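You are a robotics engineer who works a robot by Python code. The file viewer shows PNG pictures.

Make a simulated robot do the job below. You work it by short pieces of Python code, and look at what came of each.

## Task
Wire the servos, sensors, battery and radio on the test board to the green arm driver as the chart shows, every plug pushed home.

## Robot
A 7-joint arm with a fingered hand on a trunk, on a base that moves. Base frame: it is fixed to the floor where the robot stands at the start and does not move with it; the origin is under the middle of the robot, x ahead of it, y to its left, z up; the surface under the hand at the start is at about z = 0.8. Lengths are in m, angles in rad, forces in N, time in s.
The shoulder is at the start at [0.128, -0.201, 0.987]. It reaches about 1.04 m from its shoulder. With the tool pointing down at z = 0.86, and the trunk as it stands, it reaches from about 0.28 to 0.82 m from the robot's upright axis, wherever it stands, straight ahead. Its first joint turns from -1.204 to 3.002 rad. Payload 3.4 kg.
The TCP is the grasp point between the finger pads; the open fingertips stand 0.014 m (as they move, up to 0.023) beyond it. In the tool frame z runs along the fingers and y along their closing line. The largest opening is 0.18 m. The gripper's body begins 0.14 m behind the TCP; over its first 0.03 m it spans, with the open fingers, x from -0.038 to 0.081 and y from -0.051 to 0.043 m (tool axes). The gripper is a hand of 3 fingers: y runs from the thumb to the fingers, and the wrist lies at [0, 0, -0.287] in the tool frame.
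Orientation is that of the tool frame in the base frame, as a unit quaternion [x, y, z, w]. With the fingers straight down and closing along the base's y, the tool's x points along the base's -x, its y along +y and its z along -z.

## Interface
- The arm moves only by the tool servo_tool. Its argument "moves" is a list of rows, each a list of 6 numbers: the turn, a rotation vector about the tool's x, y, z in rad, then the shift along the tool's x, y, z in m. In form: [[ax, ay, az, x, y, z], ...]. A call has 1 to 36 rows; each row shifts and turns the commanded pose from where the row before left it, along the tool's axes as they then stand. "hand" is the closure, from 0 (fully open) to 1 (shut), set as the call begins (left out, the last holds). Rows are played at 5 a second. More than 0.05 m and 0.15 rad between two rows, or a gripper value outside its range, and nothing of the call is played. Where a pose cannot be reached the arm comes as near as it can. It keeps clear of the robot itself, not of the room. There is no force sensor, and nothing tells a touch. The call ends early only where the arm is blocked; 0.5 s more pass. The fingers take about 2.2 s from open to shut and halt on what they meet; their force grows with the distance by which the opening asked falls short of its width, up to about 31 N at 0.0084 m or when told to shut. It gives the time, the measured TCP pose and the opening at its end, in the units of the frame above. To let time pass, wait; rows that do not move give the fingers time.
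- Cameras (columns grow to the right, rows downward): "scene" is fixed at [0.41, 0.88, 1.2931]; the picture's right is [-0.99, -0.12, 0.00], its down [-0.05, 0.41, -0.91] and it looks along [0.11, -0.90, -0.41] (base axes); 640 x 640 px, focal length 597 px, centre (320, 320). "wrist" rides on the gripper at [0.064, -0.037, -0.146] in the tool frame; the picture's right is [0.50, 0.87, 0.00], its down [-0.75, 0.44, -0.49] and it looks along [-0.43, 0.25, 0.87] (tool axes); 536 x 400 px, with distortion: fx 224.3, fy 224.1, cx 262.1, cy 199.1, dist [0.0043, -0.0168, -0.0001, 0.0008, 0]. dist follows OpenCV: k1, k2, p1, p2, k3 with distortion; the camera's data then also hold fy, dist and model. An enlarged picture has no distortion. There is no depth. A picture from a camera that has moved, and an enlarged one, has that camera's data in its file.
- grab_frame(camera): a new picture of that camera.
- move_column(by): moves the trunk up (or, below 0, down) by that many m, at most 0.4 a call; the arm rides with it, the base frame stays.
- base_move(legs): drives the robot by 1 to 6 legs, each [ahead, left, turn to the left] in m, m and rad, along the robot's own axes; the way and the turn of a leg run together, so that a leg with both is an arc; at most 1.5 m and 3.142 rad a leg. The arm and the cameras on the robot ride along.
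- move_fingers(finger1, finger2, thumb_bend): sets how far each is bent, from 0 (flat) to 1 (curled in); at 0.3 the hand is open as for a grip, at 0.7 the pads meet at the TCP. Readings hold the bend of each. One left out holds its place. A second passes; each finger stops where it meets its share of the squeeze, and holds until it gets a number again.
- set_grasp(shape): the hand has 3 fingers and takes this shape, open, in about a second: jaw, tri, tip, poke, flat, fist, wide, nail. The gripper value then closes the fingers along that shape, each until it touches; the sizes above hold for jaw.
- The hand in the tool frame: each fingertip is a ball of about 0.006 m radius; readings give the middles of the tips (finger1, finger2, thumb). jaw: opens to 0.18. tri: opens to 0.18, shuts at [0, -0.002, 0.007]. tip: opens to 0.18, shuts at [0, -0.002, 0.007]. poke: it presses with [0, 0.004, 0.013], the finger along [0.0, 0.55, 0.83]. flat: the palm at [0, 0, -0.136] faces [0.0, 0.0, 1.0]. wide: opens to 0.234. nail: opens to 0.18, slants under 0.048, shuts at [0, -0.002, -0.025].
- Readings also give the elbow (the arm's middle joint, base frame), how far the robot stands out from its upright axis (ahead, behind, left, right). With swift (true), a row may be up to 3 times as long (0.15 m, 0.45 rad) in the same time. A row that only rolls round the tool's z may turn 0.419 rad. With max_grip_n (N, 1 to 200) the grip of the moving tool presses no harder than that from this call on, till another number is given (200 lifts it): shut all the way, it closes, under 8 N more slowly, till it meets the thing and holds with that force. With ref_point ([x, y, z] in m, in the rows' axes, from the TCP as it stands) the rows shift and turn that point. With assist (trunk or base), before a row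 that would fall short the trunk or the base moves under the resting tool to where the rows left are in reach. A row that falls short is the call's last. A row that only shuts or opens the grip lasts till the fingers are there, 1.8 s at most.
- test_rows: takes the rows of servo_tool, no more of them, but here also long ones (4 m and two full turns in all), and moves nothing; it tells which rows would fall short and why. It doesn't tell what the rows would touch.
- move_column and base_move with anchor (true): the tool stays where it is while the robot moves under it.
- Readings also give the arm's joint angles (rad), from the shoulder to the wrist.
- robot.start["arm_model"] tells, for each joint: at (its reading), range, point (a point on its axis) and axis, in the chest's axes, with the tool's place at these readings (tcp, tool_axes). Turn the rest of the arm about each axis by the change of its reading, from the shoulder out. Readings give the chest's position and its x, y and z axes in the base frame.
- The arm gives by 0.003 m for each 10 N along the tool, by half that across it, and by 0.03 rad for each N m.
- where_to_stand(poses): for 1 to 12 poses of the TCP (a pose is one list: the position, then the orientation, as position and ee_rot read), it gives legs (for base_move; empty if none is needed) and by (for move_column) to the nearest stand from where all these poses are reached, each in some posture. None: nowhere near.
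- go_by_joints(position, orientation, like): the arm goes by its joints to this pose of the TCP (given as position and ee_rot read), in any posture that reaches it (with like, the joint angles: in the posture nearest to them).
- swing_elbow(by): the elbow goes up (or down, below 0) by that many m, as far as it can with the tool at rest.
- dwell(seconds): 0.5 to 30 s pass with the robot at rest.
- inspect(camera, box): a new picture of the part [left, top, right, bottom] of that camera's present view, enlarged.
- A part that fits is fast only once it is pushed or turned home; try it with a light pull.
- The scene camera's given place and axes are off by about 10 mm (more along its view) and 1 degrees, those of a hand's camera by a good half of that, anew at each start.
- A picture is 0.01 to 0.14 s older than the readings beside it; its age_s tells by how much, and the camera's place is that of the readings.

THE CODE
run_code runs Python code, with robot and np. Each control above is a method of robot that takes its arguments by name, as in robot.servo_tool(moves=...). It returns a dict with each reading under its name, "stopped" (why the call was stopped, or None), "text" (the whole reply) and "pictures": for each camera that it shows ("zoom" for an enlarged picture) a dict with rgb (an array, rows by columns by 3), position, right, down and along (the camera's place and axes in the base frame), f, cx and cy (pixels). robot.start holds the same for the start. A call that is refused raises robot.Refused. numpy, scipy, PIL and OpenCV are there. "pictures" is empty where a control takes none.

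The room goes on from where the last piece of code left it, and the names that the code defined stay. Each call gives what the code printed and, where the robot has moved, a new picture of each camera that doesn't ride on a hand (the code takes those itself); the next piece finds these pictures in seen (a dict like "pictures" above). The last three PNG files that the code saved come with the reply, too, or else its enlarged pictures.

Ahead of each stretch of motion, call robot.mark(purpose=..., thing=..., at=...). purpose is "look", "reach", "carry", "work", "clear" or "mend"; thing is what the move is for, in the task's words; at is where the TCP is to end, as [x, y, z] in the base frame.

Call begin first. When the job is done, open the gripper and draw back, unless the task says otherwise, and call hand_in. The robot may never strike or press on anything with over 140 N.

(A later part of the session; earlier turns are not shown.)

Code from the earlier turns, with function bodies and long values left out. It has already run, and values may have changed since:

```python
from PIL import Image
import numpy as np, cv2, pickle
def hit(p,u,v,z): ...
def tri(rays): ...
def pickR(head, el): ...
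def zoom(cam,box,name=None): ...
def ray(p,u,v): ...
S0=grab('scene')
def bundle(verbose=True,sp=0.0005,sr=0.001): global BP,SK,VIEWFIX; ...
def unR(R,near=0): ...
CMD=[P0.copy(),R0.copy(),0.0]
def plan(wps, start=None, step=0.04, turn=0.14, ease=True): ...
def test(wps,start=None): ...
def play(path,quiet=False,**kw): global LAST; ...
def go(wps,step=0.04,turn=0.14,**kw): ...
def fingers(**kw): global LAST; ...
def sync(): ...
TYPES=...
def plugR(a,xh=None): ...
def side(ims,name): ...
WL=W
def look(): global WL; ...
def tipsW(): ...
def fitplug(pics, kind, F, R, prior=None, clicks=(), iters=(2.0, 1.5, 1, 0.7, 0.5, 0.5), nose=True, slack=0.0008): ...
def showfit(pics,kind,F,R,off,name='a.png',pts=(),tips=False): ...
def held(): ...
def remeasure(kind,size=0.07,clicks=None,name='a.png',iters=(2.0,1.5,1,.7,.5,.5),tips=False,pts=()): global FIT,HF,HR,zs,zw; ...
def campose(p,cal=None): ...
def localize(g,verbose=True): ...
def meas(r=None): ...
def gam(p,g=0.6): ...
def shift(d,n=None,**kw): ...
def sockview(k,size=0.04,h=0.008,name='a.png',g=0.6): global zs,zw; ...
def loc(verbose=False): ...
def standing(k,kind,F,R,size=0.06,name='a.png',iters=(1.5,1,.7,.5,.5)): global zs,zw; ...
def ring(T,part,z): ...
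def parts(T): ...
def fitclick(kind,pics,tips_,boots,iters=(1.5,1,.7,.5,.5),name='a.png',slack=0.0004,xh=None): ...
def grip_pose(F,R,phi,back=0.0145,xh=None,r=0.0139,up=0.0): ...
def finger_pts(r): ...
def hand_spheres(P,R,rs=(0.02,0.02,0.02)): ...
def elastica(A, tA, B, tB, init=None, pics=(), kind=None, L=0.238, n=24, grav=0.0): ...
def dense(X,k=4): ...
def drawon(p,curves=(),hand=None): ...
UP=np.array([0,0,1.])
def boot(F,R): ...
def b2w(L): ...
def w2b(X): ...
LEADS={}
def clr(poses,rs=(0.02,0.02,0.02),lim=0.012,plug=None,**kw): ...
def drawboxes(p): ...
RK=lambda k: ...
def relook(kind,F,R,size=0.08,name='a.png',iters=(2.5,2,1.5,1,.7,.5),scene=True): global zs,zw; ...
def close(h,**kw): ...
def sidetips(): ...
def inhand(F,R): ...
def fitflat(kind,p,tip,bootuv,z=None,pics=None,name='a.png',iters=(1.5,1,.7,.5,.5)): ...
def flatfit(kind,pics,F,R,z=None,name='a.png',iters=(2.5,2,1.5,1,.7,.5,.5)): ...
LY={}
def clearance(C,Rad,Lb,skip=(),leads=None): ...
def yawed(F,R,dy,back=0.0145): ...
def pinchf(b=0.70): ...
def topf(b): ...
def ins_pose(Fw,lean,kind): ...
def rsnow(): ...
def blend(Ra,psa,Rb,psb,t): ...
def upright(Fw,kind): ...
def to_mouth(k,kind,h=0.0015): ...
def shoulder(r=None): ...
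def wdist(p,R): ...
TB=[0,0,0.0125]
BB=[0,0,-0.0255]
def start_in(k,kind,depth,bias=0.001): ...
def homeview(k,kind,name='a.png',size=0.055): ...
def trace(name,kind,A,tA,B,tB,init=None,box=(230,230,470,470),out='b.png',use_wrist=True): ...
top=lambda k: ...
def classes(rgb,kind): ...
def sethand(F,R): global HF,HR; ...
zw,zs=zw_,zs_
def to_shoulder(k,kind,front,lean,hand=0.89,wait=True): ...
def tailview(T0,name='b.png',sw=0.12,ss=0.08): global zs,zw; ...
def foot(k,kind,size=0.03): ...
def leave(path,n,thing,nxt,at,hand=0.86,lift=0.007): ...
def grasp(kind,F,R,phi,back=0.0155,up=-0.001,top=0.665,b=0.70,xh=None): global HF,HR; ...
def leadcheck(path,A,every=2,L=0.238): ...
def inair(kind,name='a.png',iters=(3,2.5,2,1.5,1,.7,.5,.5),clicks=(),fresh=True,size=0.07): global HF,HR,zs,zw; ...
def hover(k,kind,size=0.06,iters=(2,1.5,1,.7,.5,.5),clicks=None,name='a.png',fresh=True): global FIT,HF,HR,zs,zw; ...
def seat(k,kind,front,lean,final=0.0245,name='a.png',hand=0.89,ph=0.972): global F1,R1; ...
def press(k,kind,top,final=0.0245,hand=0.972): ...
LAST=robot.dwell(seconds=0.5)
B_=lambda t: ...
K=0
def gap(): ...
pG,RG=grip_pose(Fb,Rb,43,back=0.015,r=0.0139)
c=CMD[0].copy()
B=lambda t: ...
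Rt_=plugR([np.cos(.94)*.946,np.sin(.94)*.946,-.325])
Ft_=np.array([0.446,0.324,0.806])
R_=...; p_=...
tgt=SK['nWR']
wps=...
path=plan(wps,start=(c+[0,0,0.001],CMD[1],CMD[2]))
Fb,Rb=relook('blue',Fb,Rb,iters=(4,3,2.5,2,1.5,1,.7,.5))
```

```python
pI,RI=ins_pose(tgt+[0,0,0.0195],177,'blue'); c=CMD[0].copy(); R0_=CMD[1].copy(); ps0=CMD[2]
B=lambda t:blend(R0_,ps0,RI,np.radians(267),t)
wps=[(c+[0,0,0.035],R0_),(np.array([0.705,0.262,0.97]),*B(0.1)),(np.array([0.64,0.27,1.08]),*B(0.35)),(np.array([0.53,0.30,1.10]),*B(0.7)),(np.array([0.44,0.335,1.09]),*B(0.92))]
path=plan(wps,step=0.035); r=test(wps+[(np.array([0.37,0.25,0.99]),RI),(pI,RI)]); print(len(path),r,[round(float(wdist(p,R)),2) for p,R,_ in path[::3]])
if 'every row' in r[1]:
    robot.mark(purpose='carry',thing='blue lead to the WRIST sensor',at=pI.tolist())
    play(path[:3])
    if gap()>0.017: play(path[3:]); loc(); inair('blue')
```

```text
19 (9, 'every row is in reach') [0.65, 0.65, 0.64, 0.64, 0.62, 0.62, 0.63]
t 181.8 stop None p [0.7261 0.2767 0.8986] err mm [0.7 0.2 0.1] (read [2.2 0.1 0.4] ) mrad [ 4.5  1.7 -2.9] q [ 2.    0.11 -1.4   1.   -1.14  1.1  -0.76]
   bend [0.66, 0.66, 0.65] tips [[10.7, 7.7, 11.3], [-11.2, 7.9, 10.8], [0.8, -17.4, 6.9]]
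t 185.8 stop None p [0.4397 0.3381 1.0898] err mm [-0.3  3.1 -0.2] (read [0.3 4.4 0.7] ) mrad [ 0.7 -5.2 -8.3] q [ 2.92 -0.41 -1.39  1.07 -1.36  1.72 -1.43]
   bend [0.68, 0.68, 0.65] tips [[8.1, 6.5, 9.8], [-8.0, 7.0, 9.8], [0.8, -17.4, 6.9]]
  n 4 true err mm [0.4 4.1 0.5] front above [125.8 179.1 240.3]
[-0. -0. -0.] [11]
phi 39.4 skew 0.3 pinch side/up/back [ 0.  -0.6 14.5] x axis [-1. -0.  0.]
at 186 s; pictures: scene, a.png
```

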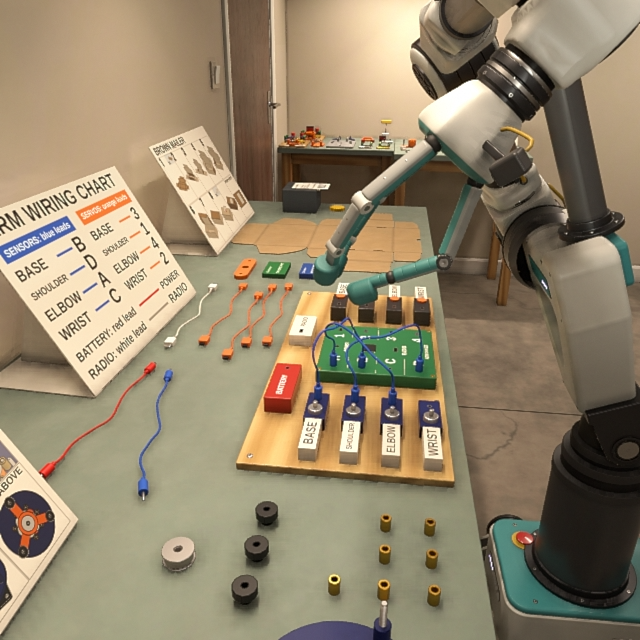

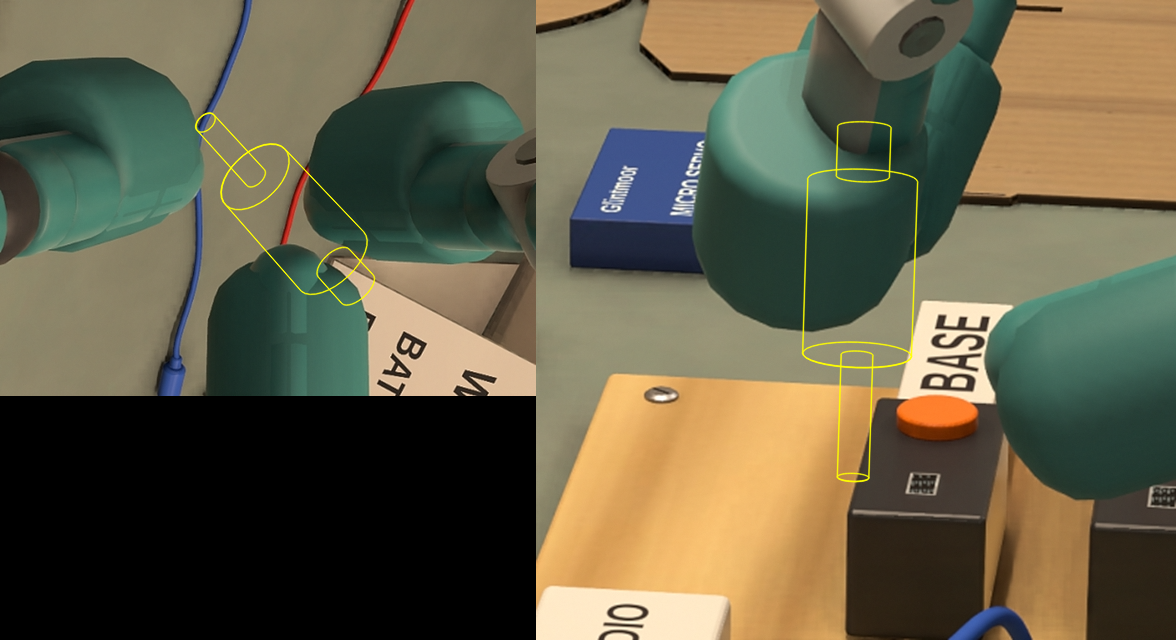

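```python
T0=hit(S0,143,487,0.806); T1=hit(S0,168,375,0.806); print(T0,T1)
tailview(T1,'c.png',sw=0.1,ss=0.08); tailview(T0,'b.png',sw=0.1,ss=0.08)
side([WL['rgb'],zoom('scene',[60,320,260,520])['rgb']],'a.png')
print(LAST['text'])
```

```text
[0.6736 0.3345 0.806 ] [0.7311 0.0727 0.806 ]
clock: 185.8
position: [0.4403, 0.3394, 1.0907]
ee_rot: [0.724, 0.602, 0.265, 0.205]
finger_gap: 0.012
shape: fingers
bend: [0.68, 0.68, 0.65]
fingertips: [[0.0081, 0.0065, 0.0098], [-0.008, 0.007, 0.0098], [0.0008, -0.0174, 0.0069]]
joint angles: [2.925, -0.412, -1.393, 1.07, -1.358, 1.724, -1.426]
elbow: [0.3122, -0.0173, 1.2733]
joints allow a turn about the tool's z of: [4.363, -1.571]
trunk travel left (down, up): [-0.1, 0.442]
robot x, y, heading: [-0.0025, 0.0009, -0.002]
stands out: [0.463, 0.256, 0.428, 0.278]
chest position: [0.1128, 0.0002, 0.9939]
chest axes: [[0.9302, -0.0002, -0.3672], [0.0, 1.0, -0.0004], [0.3672, 0.0004, 0.9302]]
at 186 s; pictures: c.png, b.png, a.png
```

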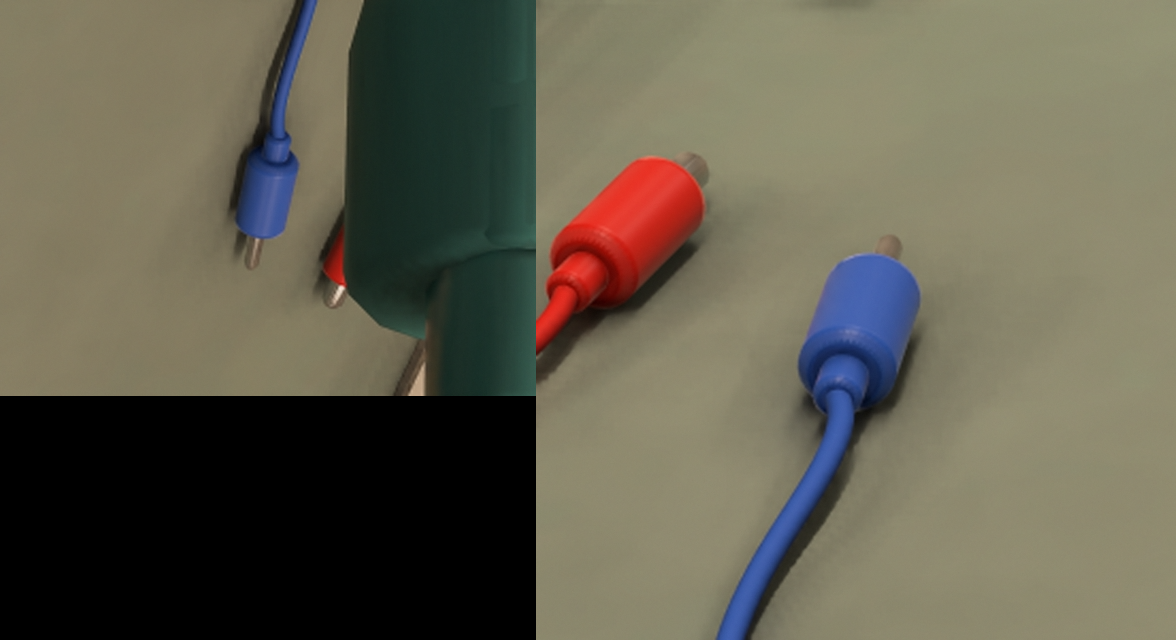

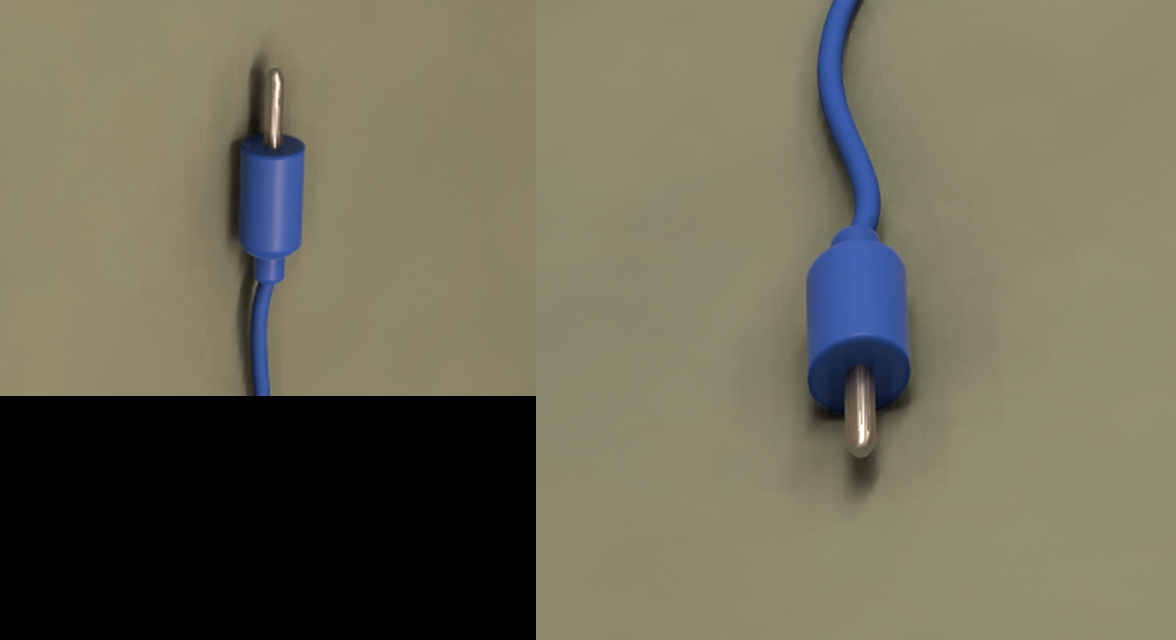

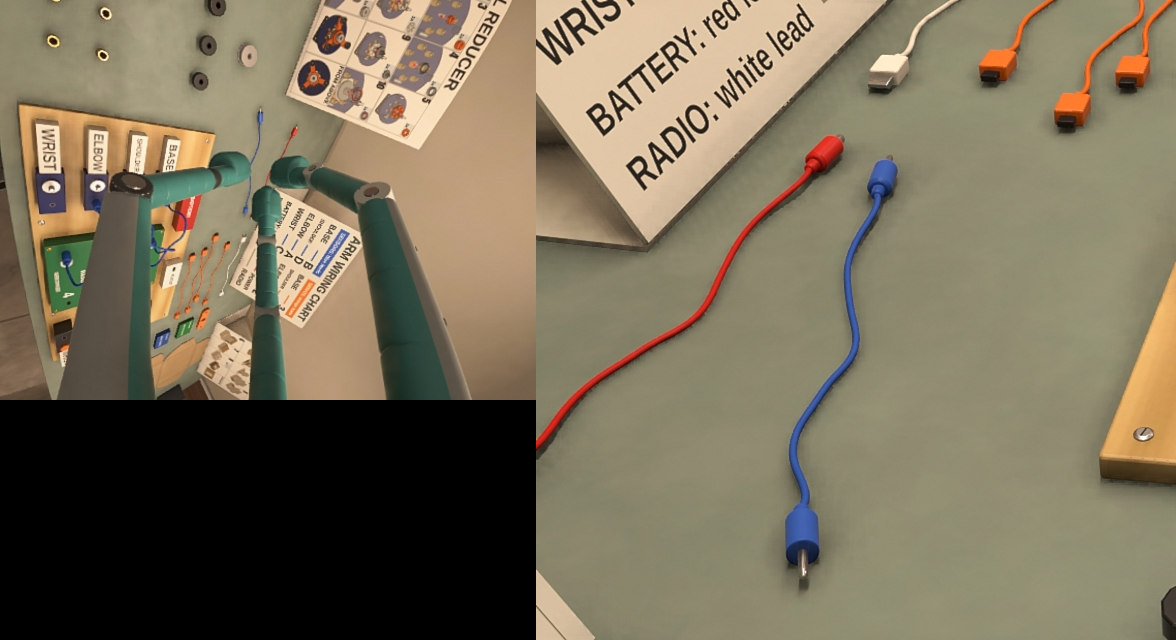

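```python
Fb,Rb=fitclick('blue',[zw,zs],[(275,76),(324,442)],[(268,280),(319,236)])
Fb,Rb=flatfit('blue',[zw,zs],Fb,plugR([Rb[0,2],Rb[1,2],0]),iters=(1,.7,.5))
pG,RG=grip_pose(Fb,Rb,43,back=0.0145,r=0.0139); psG=np.degrees(unR(RG,np.pi)[1]); print(pG,wdist(pG,RG),psG)
sync(); B=lambda t:blend(CMD[1],CMD[2],RG,np.radians(psG),t)
wps=[(np.array([0.62,0.325,0.92]),*B(0.75)),(pG+[0,0,0.02],RG,psG)]
path=plan(wps); print(len(path),test(wps),clr(path,lim=0.02,skip=('b4n','b4f')))
```

```text
F [0.6694 0.3443 0.8065] head 111.3 pitch down 0.9 x [-0.9319 -0.3628  0.0005] off [0.1 0.  0. ] [76, 75]
F [0.6696 0.3444 0.8063] head 112.0 off [-0.1  0.1 -0.3] [81, 87]
[0.6751 0.3306 0.8161] 0.7098889059307129 201.97250693870032
14 (5, 'every row is in reach') {'table': (17.8, 'f0.0', 13)}
at 186 s; pictures: scene, a.png
```

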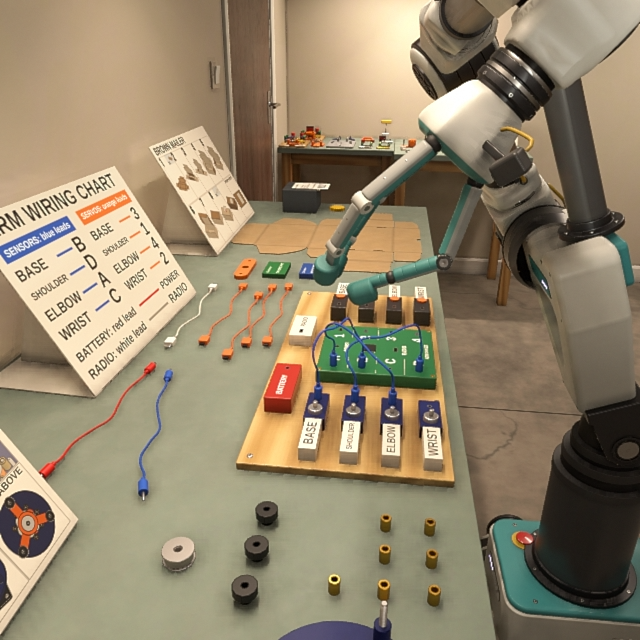

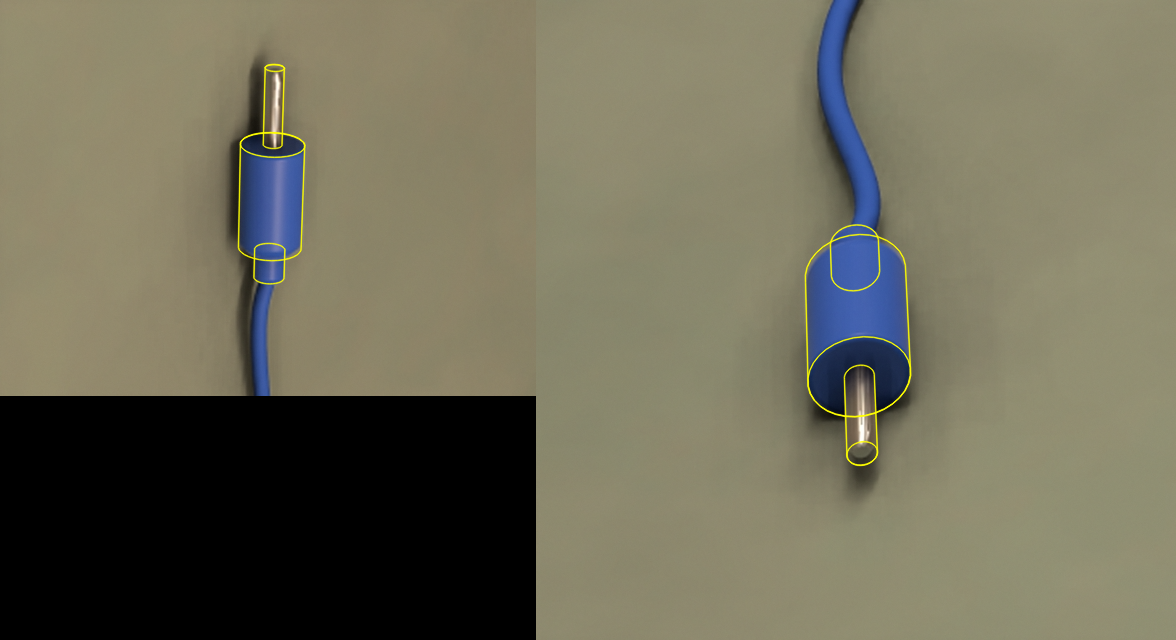

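```python
robot.mark(purpose='mend',thing='plug of the WRIST sensor lead',at=pG.tolist())
play(path,hand=0.865); loc(); Fb,Rb=relook('blue',Fb,Rb,iters=(4,3,2.5,2,1.5,1,.7,.5))
```

```text
t 189.3 stop None p [0.6734 0.3288 0.837 ] err mm [-1.7 -1.8  0.9] (read [-0.4 -1.5  0.5] ) mrad [0.7 6.2 4.7] q [ 1.89 -0.13 -1.39  0.64 -0.98  1.35 -1.26]
   bend [0.65, 0.65, 0.64] tips [[15.7, 9.3, 7.1], [-16.0, 9.3, 7.3], [0.2, -18.9, 6.6]]
no landmarks
  n 0 true err mm [-1.7 -1.8  0.9] front above [341.6 183.8  -7.3]
F [0.6686 0.3438 0.8064] moved [-1.  -0.6  0.1] head 111.3 pitch down -2.4 x [-0.9316 -0.3635  0.0025] off [ 1.   0.6 -0.3] [61, 83]
at 189 s; pictures: scene, a.png
```

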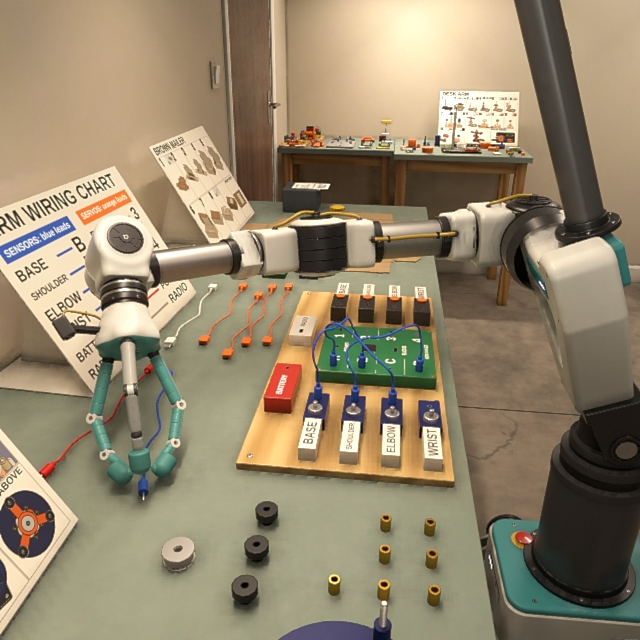

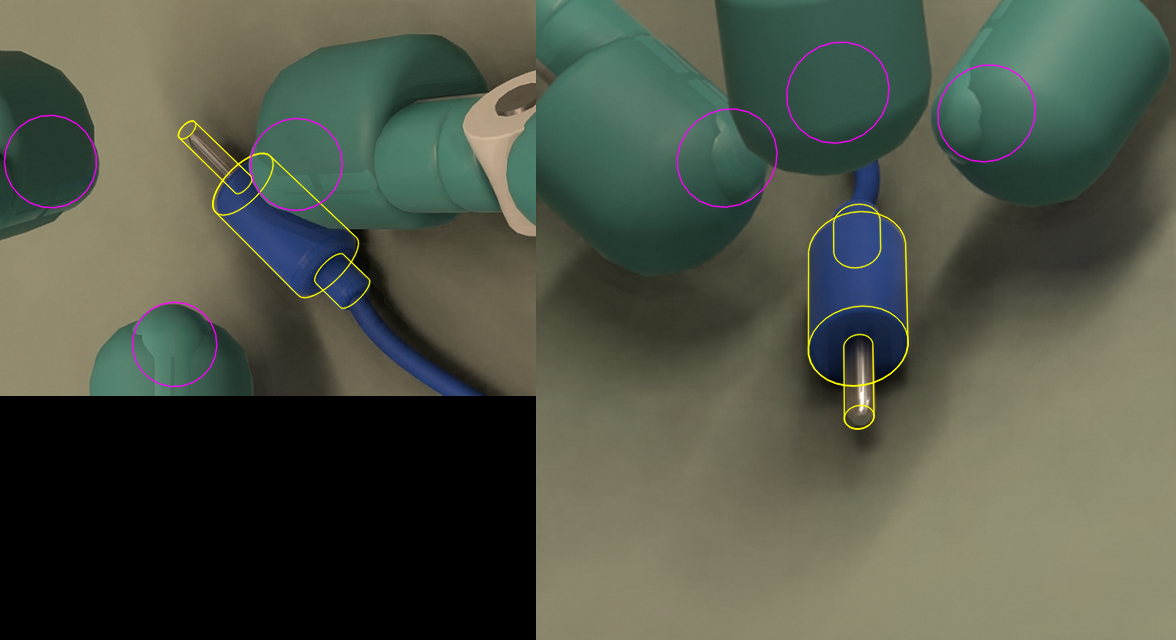

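```python
def down(kind,F,R,phi,back=0.0145,up=0.001,xh=None):
    r=(TYPES[kind]['w']/2+0.006)/0.866
    pG,RG_=grip_pose(F,R,phi,back=back,up=up,r=r,xh=xh); RG_=RG_@RK(K)
    sync(); far=np.linalg.norm((pG-CMD[0])[:2])>0.002
    go(([(pG+[0,0,0.013],RG_)] if far else [])+[(pG,RG_)],step=0.008); loc()
    F3,R3=relook(kind,F,R,iters=(2,1.5,1,.7,.5)); p2,_=grip_pose(F3,R,phi,back=back,up=up,r=r,xh=xh); print('to go mm',np.round((p2-meas()[0])*1e3,1),'tips z',np.round(tipsW()[:,2],4)); return F3,R3
Fb[2]=0.8060; Rb=plugR([Rb[0,2],Rb[1,2],0])
F3,R3=down('blue',Fb,Rb,43,up=0.001)
```

```text
t 190.6 stop None p [0.6743 0.3291 0.8174] err mm [ 0.4 -0.9  0.5] (read [2.7 0.1 1.1] ) mrad [4.5 1.7 2.1] q [ 1.86 -0.12 -1.4   0.67 -1.    1.31 -1.25]
   bend [0.65, 0.65, 0.64] tips [[15.7, 8.2, 6.9], [-15.9, 7.0, 6.9], [0.2, -18.9, 6.6]]
no landmarks
  n 0 true err mm [ 0.4 -0.9  0.5] front above [342.8 184.3 -26.9]
F [0.6684 0.3439 0.806 ] moved [-0.1  0.   0. ] head 112.2 pitch down 2.4 x [-0.9258 -0.3781  0.0004] off [ 1.   0.6 -0.1] [84, 52]
to go mm [-0.5  0.9 -0.5] tips z [0.8067 0.8075 0.8268]
at 191 s; pictures: scene, a.png
```

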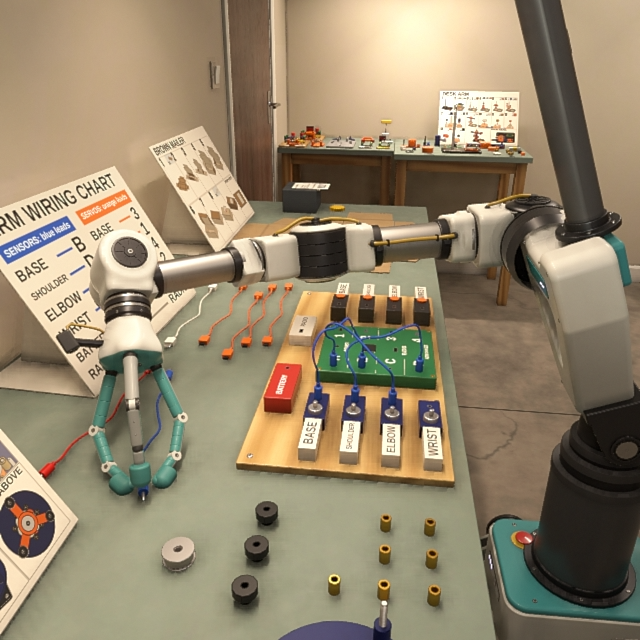

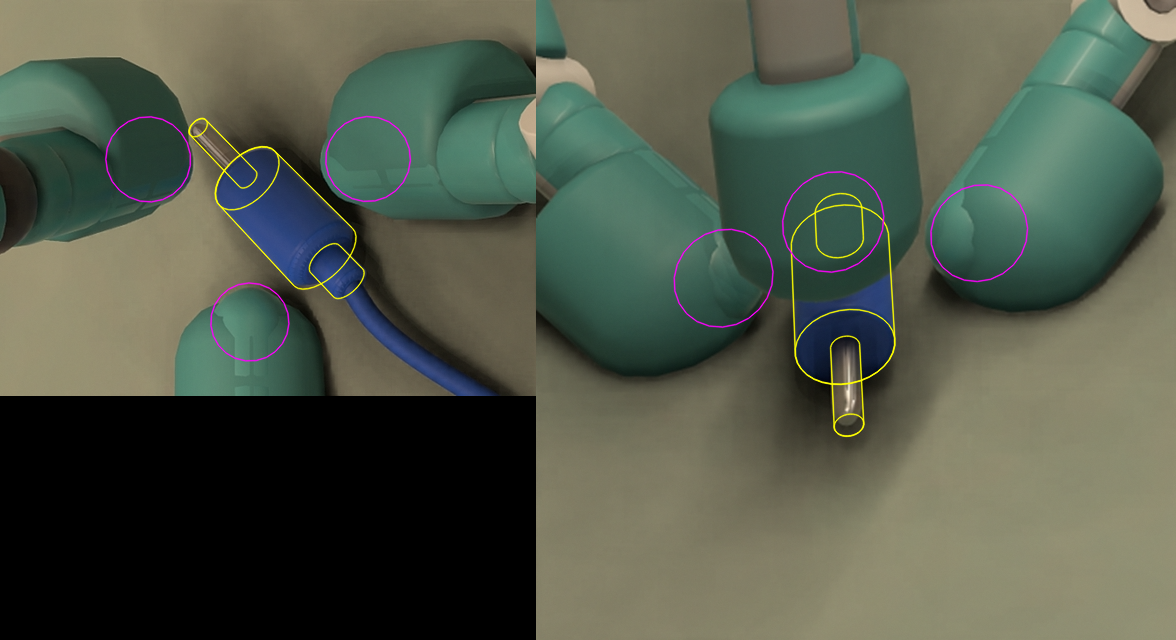

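```python
fingers(finger1=.7,finger2=.7,thumb_bend=.658); print('gap',gap())
robot.mark(purpose='carry',thing='blue lead to the WRIST sensor',at=(SK['nWR']+[0,0,0.036]).tolist())
shift([0,0,0.012],2); loc(); print('gap',gap()); F3,R3=relook('blue',F3+[0,0,0.011]+0.002*Rb[:,2],Rb); HF,HR=inhand(F3,R3)
```

```text
t 191.6 stop None p [0.6738 0.3296 0.8178] err mm [-0.1 -0.4  1. ] (read [2.2 0.6 1.5] ) mrad [6.1 1.6 2.4] q [ 1.86 -0.12 -1.4   0.67 -1.    1.31 -1.25]
   bend [0.67, 0.67, 0.65] tips [[11.5, 4.6, 10.2], [-10.4, 5.3, 10.5], [-0.2, -18.0, 6.8]]
gap 0.021913238008108248
t 193.3 stop None p [0.674  0.3286 0.8275] err mm [ 0.  -1.3 -1.3] (read [ 0.1 -0.4 -0.9] ) mrad [2.7 0.9 2.3] q [ 1.88 -0.11 -1.39  0.68 -1.    1.32 -1.24]
   bend [0.66, 0.67, 0.65] tips [[10.5, 8.4, 12.7], [-8.9, 6.6, 11.8], [-0.2, -18.0, 6.8]]
no landmarks
  n 0 true err mm [ 0.  -1.3 -1.3] front above [342.5 183.8 -16.8]
gap 0.019504102132628407
F [0.6686 0.346  0.8115] moved [ 0.9  0.2 -5.5] head 108.5 pitch down 3.0 x [-0.9479 -0.3182 -0.0131] off [ 0.7  0.5 -0.1] [46, 48]
phi 39.8 skew 2.9 pinch side/up/back [ 0.1  1.4 14.3] x axis [-1.   -0.02  0.05]
at 193 s; pictures: scene, a.png
```

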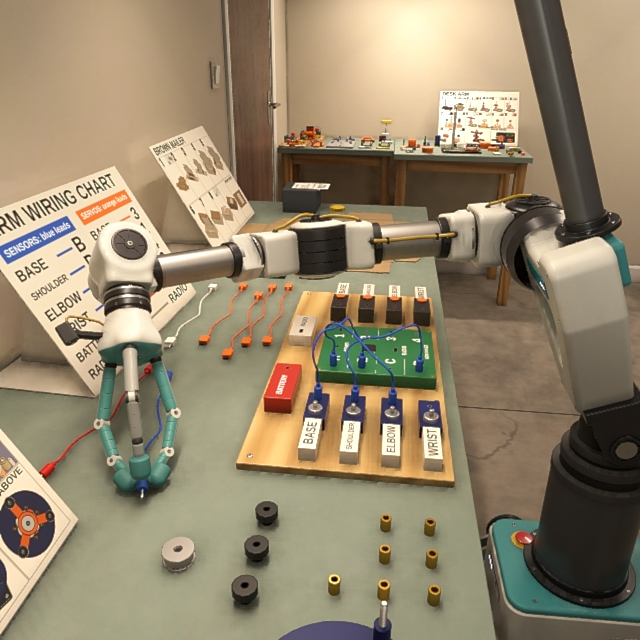

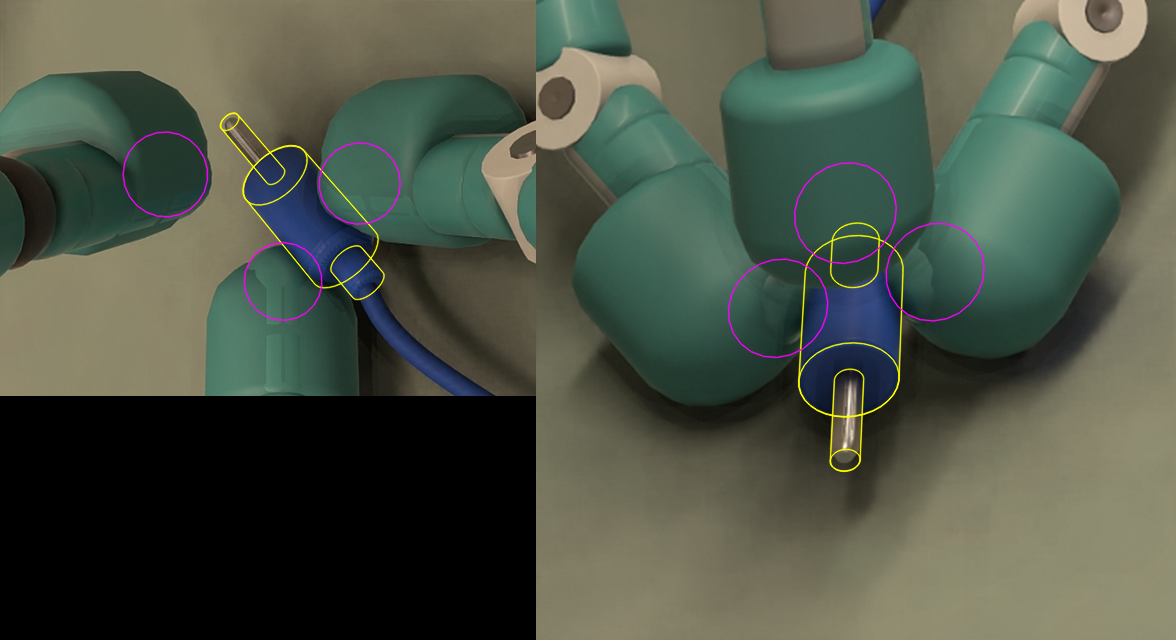

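```python
sync(); c=CMD[0].copy()
W1=[(np.array([0.678,0.305,0.89]),pickR(111,33),201),(np.array([0.68,0.255,0.99]),pickR(110,14),200)]
W2=[(np.array([0.65,0.245,1.085]),pickR(110,6),200),(np.array([0.56,0.30,1.115]),pickR(112,5),202),(np.array([0.45,0.37,1.11]),pickR(118,6),208)]
pI,RI=ins_pose(tgt+[0,0,0.0195],177,'blue')
W3=[(np.array([0.42,0.335,1.05]),pickR(128,18),218),(np.array([0.365,0.25,0.965]),pickR(150,65),240),(np.array([0.325,0.175,0.915]),pickR(172,118),262),(pI,RI,267)]
print(test(W1+W2+W3)); path=plan(W1+W2+W3,step=0.025); print(len(path),[round(float(wdist(p,R)),2) for p,R,_ in path[::4]]); print(clr(path[3:],rs=rsnow(),plug='blue',lim=0.025,skip=('b4n','b4f')))
```

```text
(11, 'every row is in reach')
41 [0.7, 0.69, 0.67, 0.64, 0.6, 0.58, 0.58, 0.58, 0.54, 0.47, 0.39]
{'sensor': (5.7, 'tip', 37), 'knob': (18.2, 'tip', 37), 'shaft': (20.2, 'f0.0', 37)}
at 193 s; pictures: scene
```

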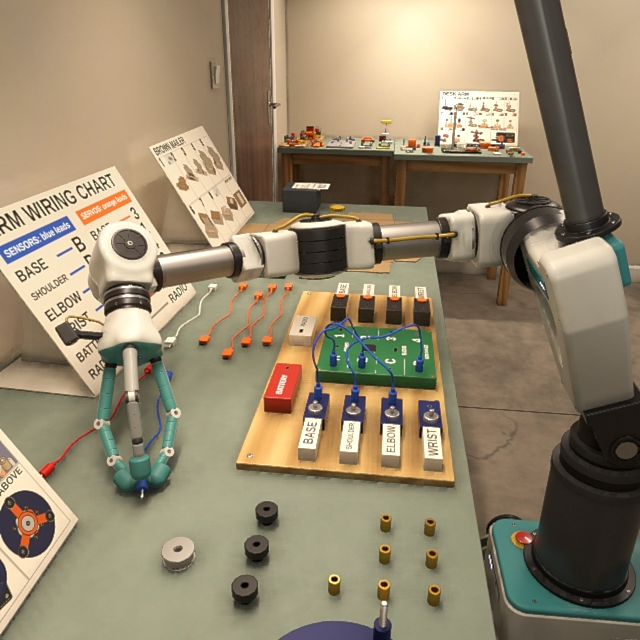

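```python
full=plan(W1+W2,step=0.025); n1=int(np.argmin([abs(p[2]-0.99) for p,_,_ in full]))+1
play(full[:n1]); loc(); print(gap()); inair('blue',iters=(2,1.5,1,.7,.5,.5))
```

```text
t 196.1 stop None p [0.679  0.2535 0.9981] err mm [-0.7 -0.2  0.5] (read [ 0.8 -0.3 -1.1] ) mrad [-4.1  0.   1.1] q [ 1.78  0.12 -1.12  0.92 -0.73  1.28 -1.25]
   bend [0.66, 0.67, 0.65] tips [[10.5, 8.4, 12.7], [-8.9, 6.6, 11.8], [-0.2, -18.0, 6.8]]
no landmarks
  n 0 true err mm [-0.7 -0.2  0.5] front above [346.9 115.3 160.7]
0.019504102132628407
[ 0.9  0.5 -0.3] [41, 37]
phi 37.6 skew 1.1 pinch side/up/back [-0.3  0.5 14.1] x axis [-1.   -0.01  0.02]
at 196 s; pictures: scene, a.png
```

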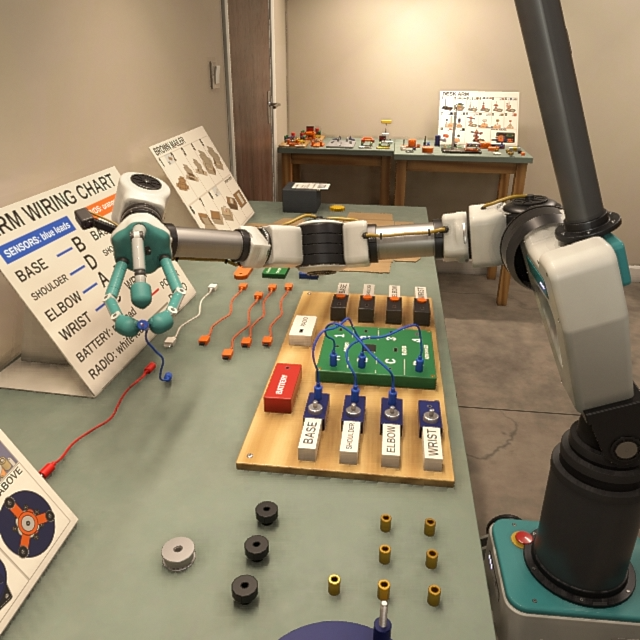

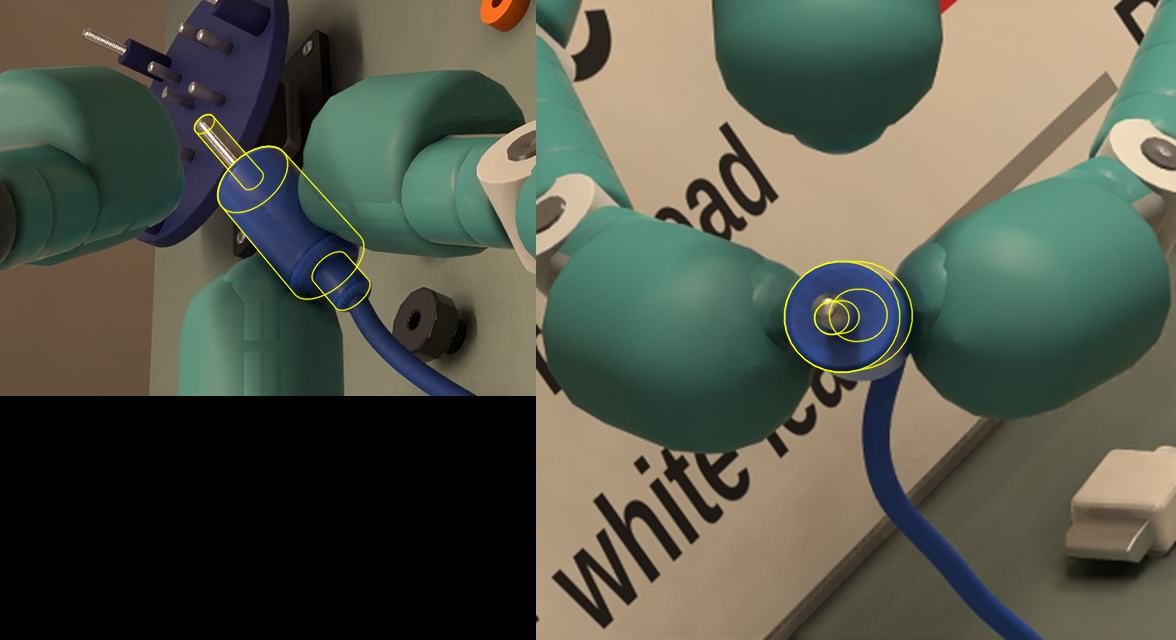

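```python
n2=n1+int(np.argmin([abs(p[0]-0.62) for p,_,_ in full[n1:]]))+1
play(full[n1:n2]); print(gap())
if gap()>0.0175: play(full[n2:]); loc(); print(gap()); inair('blue',iters=(2,1.5,1,.7,.5,.5))
```

```text
t 197.7 stop None p [0.6246 0.2573 1.0984] err mm [-1.3  1.9 -1.6] (read [-0.3  2.6  0.3] ) mrad [-3.9 -8.  -0.1] q [ 1.8   0.16 -1.02  1.13 -0.7   1.16 -1.08]
   bend [0.66, 0.67, 0.65] tips [[10.5, 8.4, 12.7], [-8.9, 6.6, 11.8], [-0.2, -18.0, 6.8]]
0.019504102132628407
t 200.3 stop None p [0.4495 0.3736 1.1071] err mm [-0.5  3.6 -2.9] (read [-0.7  3.2 -1.6] ) mrad [-2.8 -4.7 -5.3] q [ 1.81  0.   -1.11  1.43 -0.79  0.88 -0.88]
   bend [0.66, 0.67, 0.65] tips [[10.5, 8.4, 12.7], [-8.9, 6.6, 11.8], [-0.2, -18.0, 6.8]]
no landmarks
  n 0 true err mm [-0.5  3.6 -2.9] front above [114.4 234.4 272.9]
0.019504102132628407
[-0.5 -0.3  0.7] [53, 24]
phi 46.1 skew 2.0 pinch side/up/back [ 0.   1.5 14.3] x axis [-1.   -0.02  0.04]
at 202 s; pictures: scene, a.png
```

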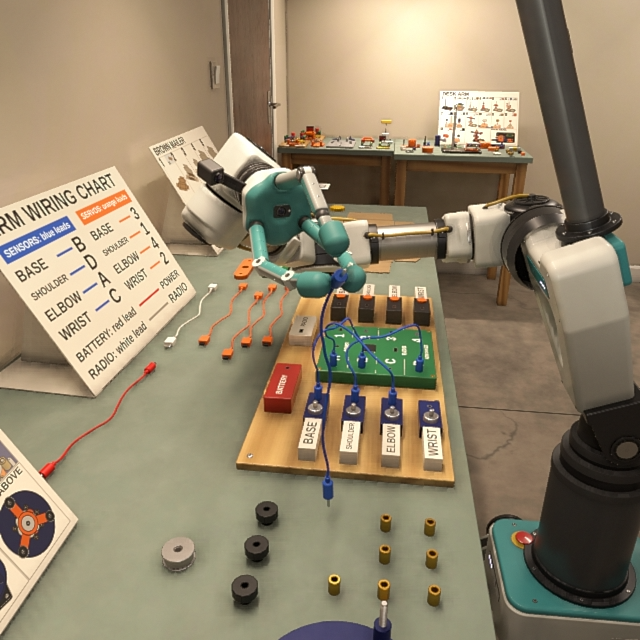

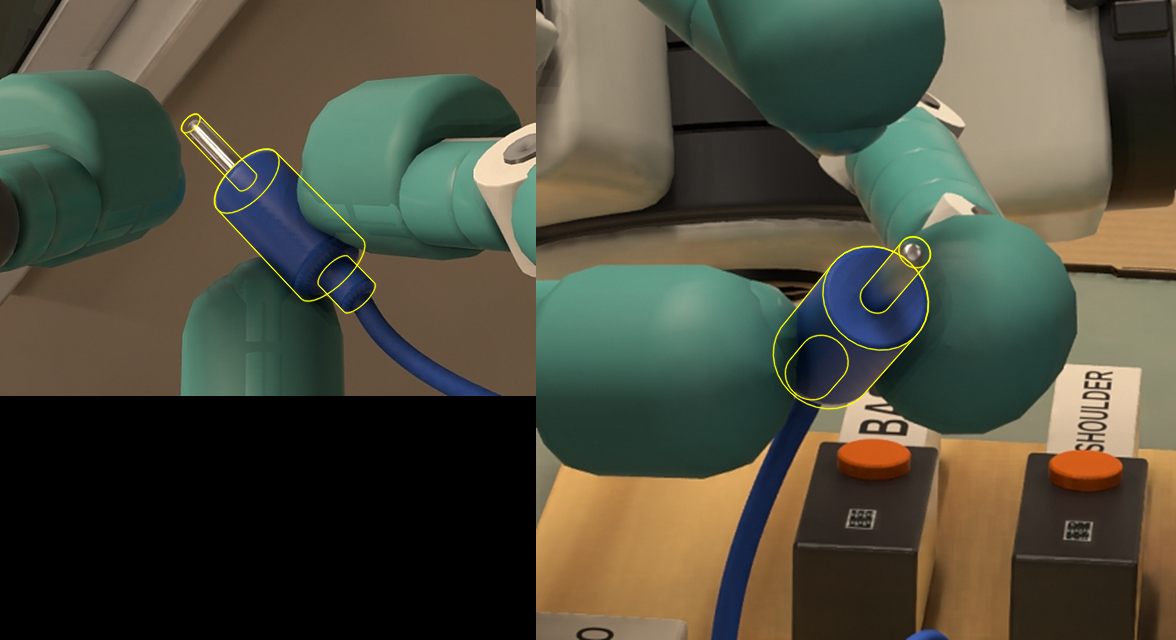

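```python
a=zoom('scene',[270,440,390,560]); look(); side([WL['rgb'],a['rgb']],'a.png')
o,d=ray(S0,329,505)
for y in (0.33,0.345,0.36): print((o+d*(y-o[1])/d[1]).round(4))
print(held()[0],boot(*held()))
```

```text
[0.4509 0.33   0.7954]
[0.4498 0.345  0.8089]
[0.4487 0.36   0.8224]
[0.4397 0.3948 1.1065] (array([0.4481, 0.3771, 1.0901]), array([ 0.327 , -0.6948, -0.6404]))
at 203 s; pictures: a.png
```

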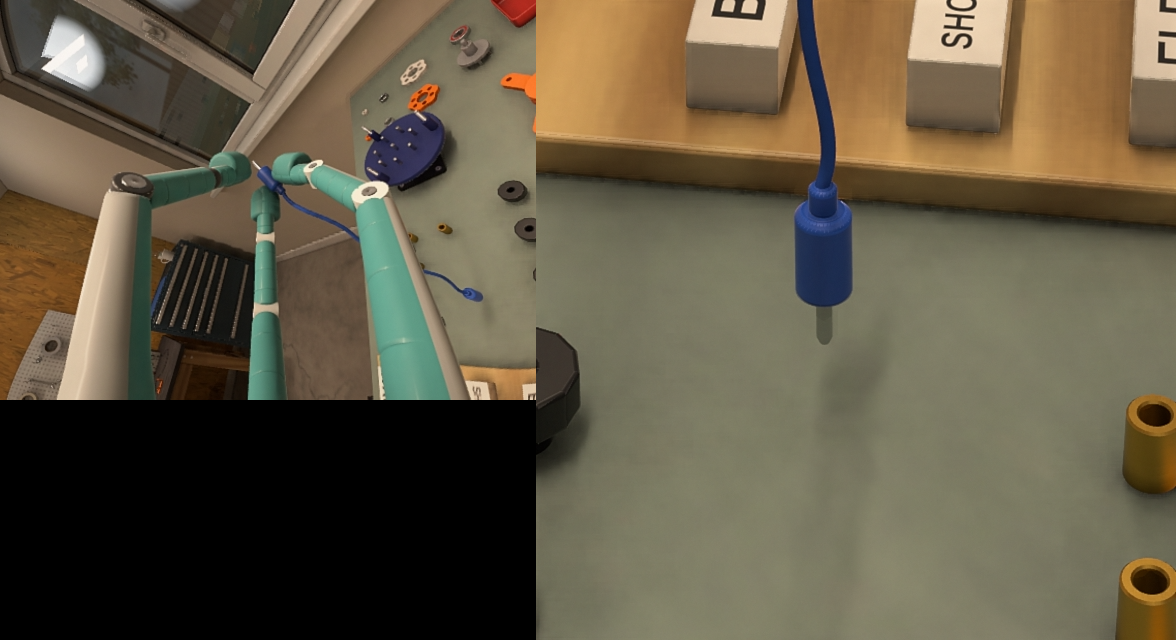

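```python
Pc,e=tri([ray(WL,473,294),ray(a,288,252)]); print(Pc,e)
pin=Pc+[0,0,-0.024]; print(pin, np.linalg.norm((pin-SK['nWR'])[:2]))
```

```text
[0.4554 0.3552 0.8425] [np.float64(0.0005015690432498516), np.float64(0.0005015690432498034)]
[0.4554 0.3552 0.8185] 0.23391634422215205
at 203 s; pictures: none, as the robot has not moved
```

```python
sync(); pI,RI=ins_pose(tgt+[0,0,0.0195],177,'blue')
W3=[(np.array([0.442,0.358,1.085]),pickR(122,9),212),(np.array([0.408,0.30,1.05]),pickR(143,33),233),(np.array([0.362,0.228,0.99]),pickR(166,78),256),(pI+[0.008,0.012,0.045],*blend(RI,np.radians(267),pickR(175,100),np.radians(265),0.25)),(pI+[0,0,0.018],RI,267)]
path=plan(W3,step=0.025); r=test(W3+[(pI,RI)]); print(r,len(path),clr(path,rs=rsnow(),plug='blue',lim=0.02,skip=('b4n','b4f')))
if 'every row' in r[1]:
    play(path); loc(); print(gap()); inair('blue',iters=(2,1.5,1,.7,.5,.5))
```

```text
(7, 'every row is in reach') 21 {}
t 208.1 stop None p [0.3093 0.1598 0.8876] err mm [-0.5 -1.3  0.3] (read [ 1.4 -0.8  2.1] ) mrad [-3.3  1.2 -2. ] q [ 2.84 -0.39 -1.36  2.02 -1.37  1.74 -0.7 ]
   bend [0.66, 0.67, 0.65] tips [[11.0, 7.0, 12.0], [-8.9, 6.6, 11.8], [-0.2, -18.0, 6.8]]
  n 4 true err mm [ 0.4 -0.5  1.2] front above [ 0.4 -0.6 38.7]
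0.01990502449131877
[-0.  0. -0.] [31, 2]
phi 35.9 skew -5.2 pinch side/up/back [ 0.2  2.3 15.8] x axis [-1.    0.07 -0.06]
at 208 s; pictures: scene, a.png
```

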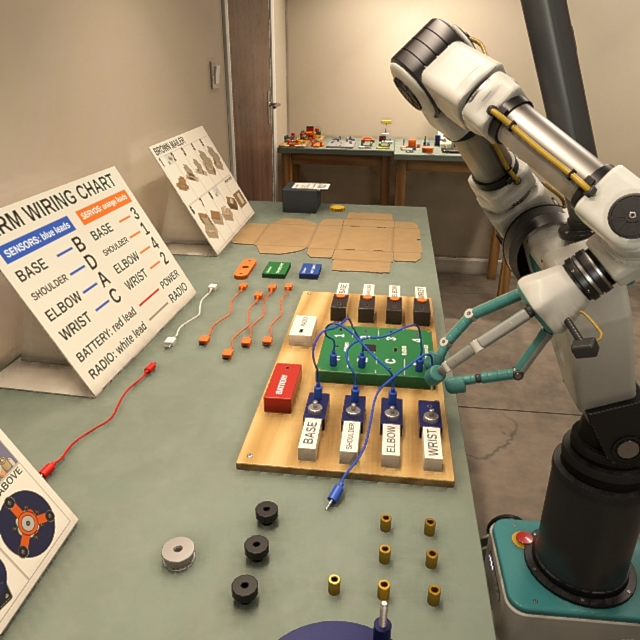

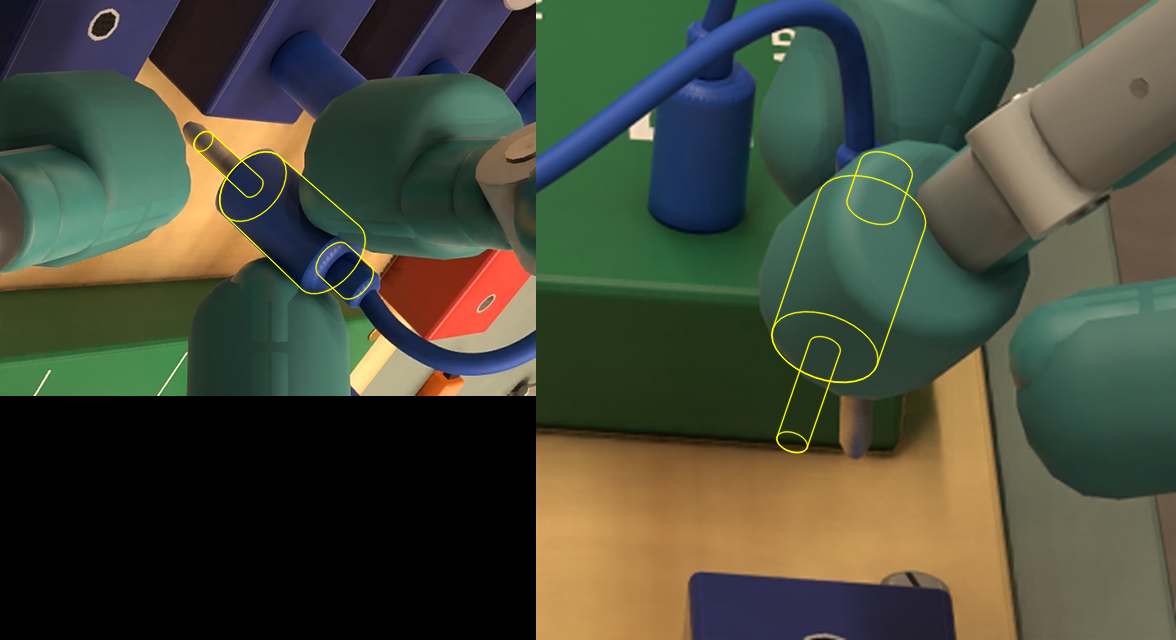

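```python
inair('blue',fresh=False,iters=(.7,.5,.5),clicks=[('s',TB,(320,444)),('s',BB,(324,153)),('w',TB,(193,130)),('w',BB,(366,293))])
sync(); pI,RI=ins_pose(tgt+[0,0,0.0195],177,'blue'); print(pI,test([(pI,RI),(pI-[0,0,0.014],RI)]),clr([(pI-[0,0,0.013],RI)],rs=rsnow(),lim=0.015))
```

```text
[-0.2 -0.1  0.1] [38, 16]
phi 50.1 skew 0.7 pinch side/up/back [ 0.2  2.8 14.4] x axis [-1.   -0.    0.02]
[0.3091 0.161  0.8687] (1, 'would fall short: row 1 (row 1: joint 1, 2 at its end (1 is at the shoulder); short by 0.012 m and 0.035 rad; the last pose is in reach with the trunk moved by -0.05 m; with assist the robot looks for a place from which the rows are in reach)') {'sensor': (3.7, 'f2.0', 0), 'knob': (12.4, 'f0.0', 0), 'shaft': (12.3, 'f0.0', 0)}
at 208 s; pictures: scene, a.png
```

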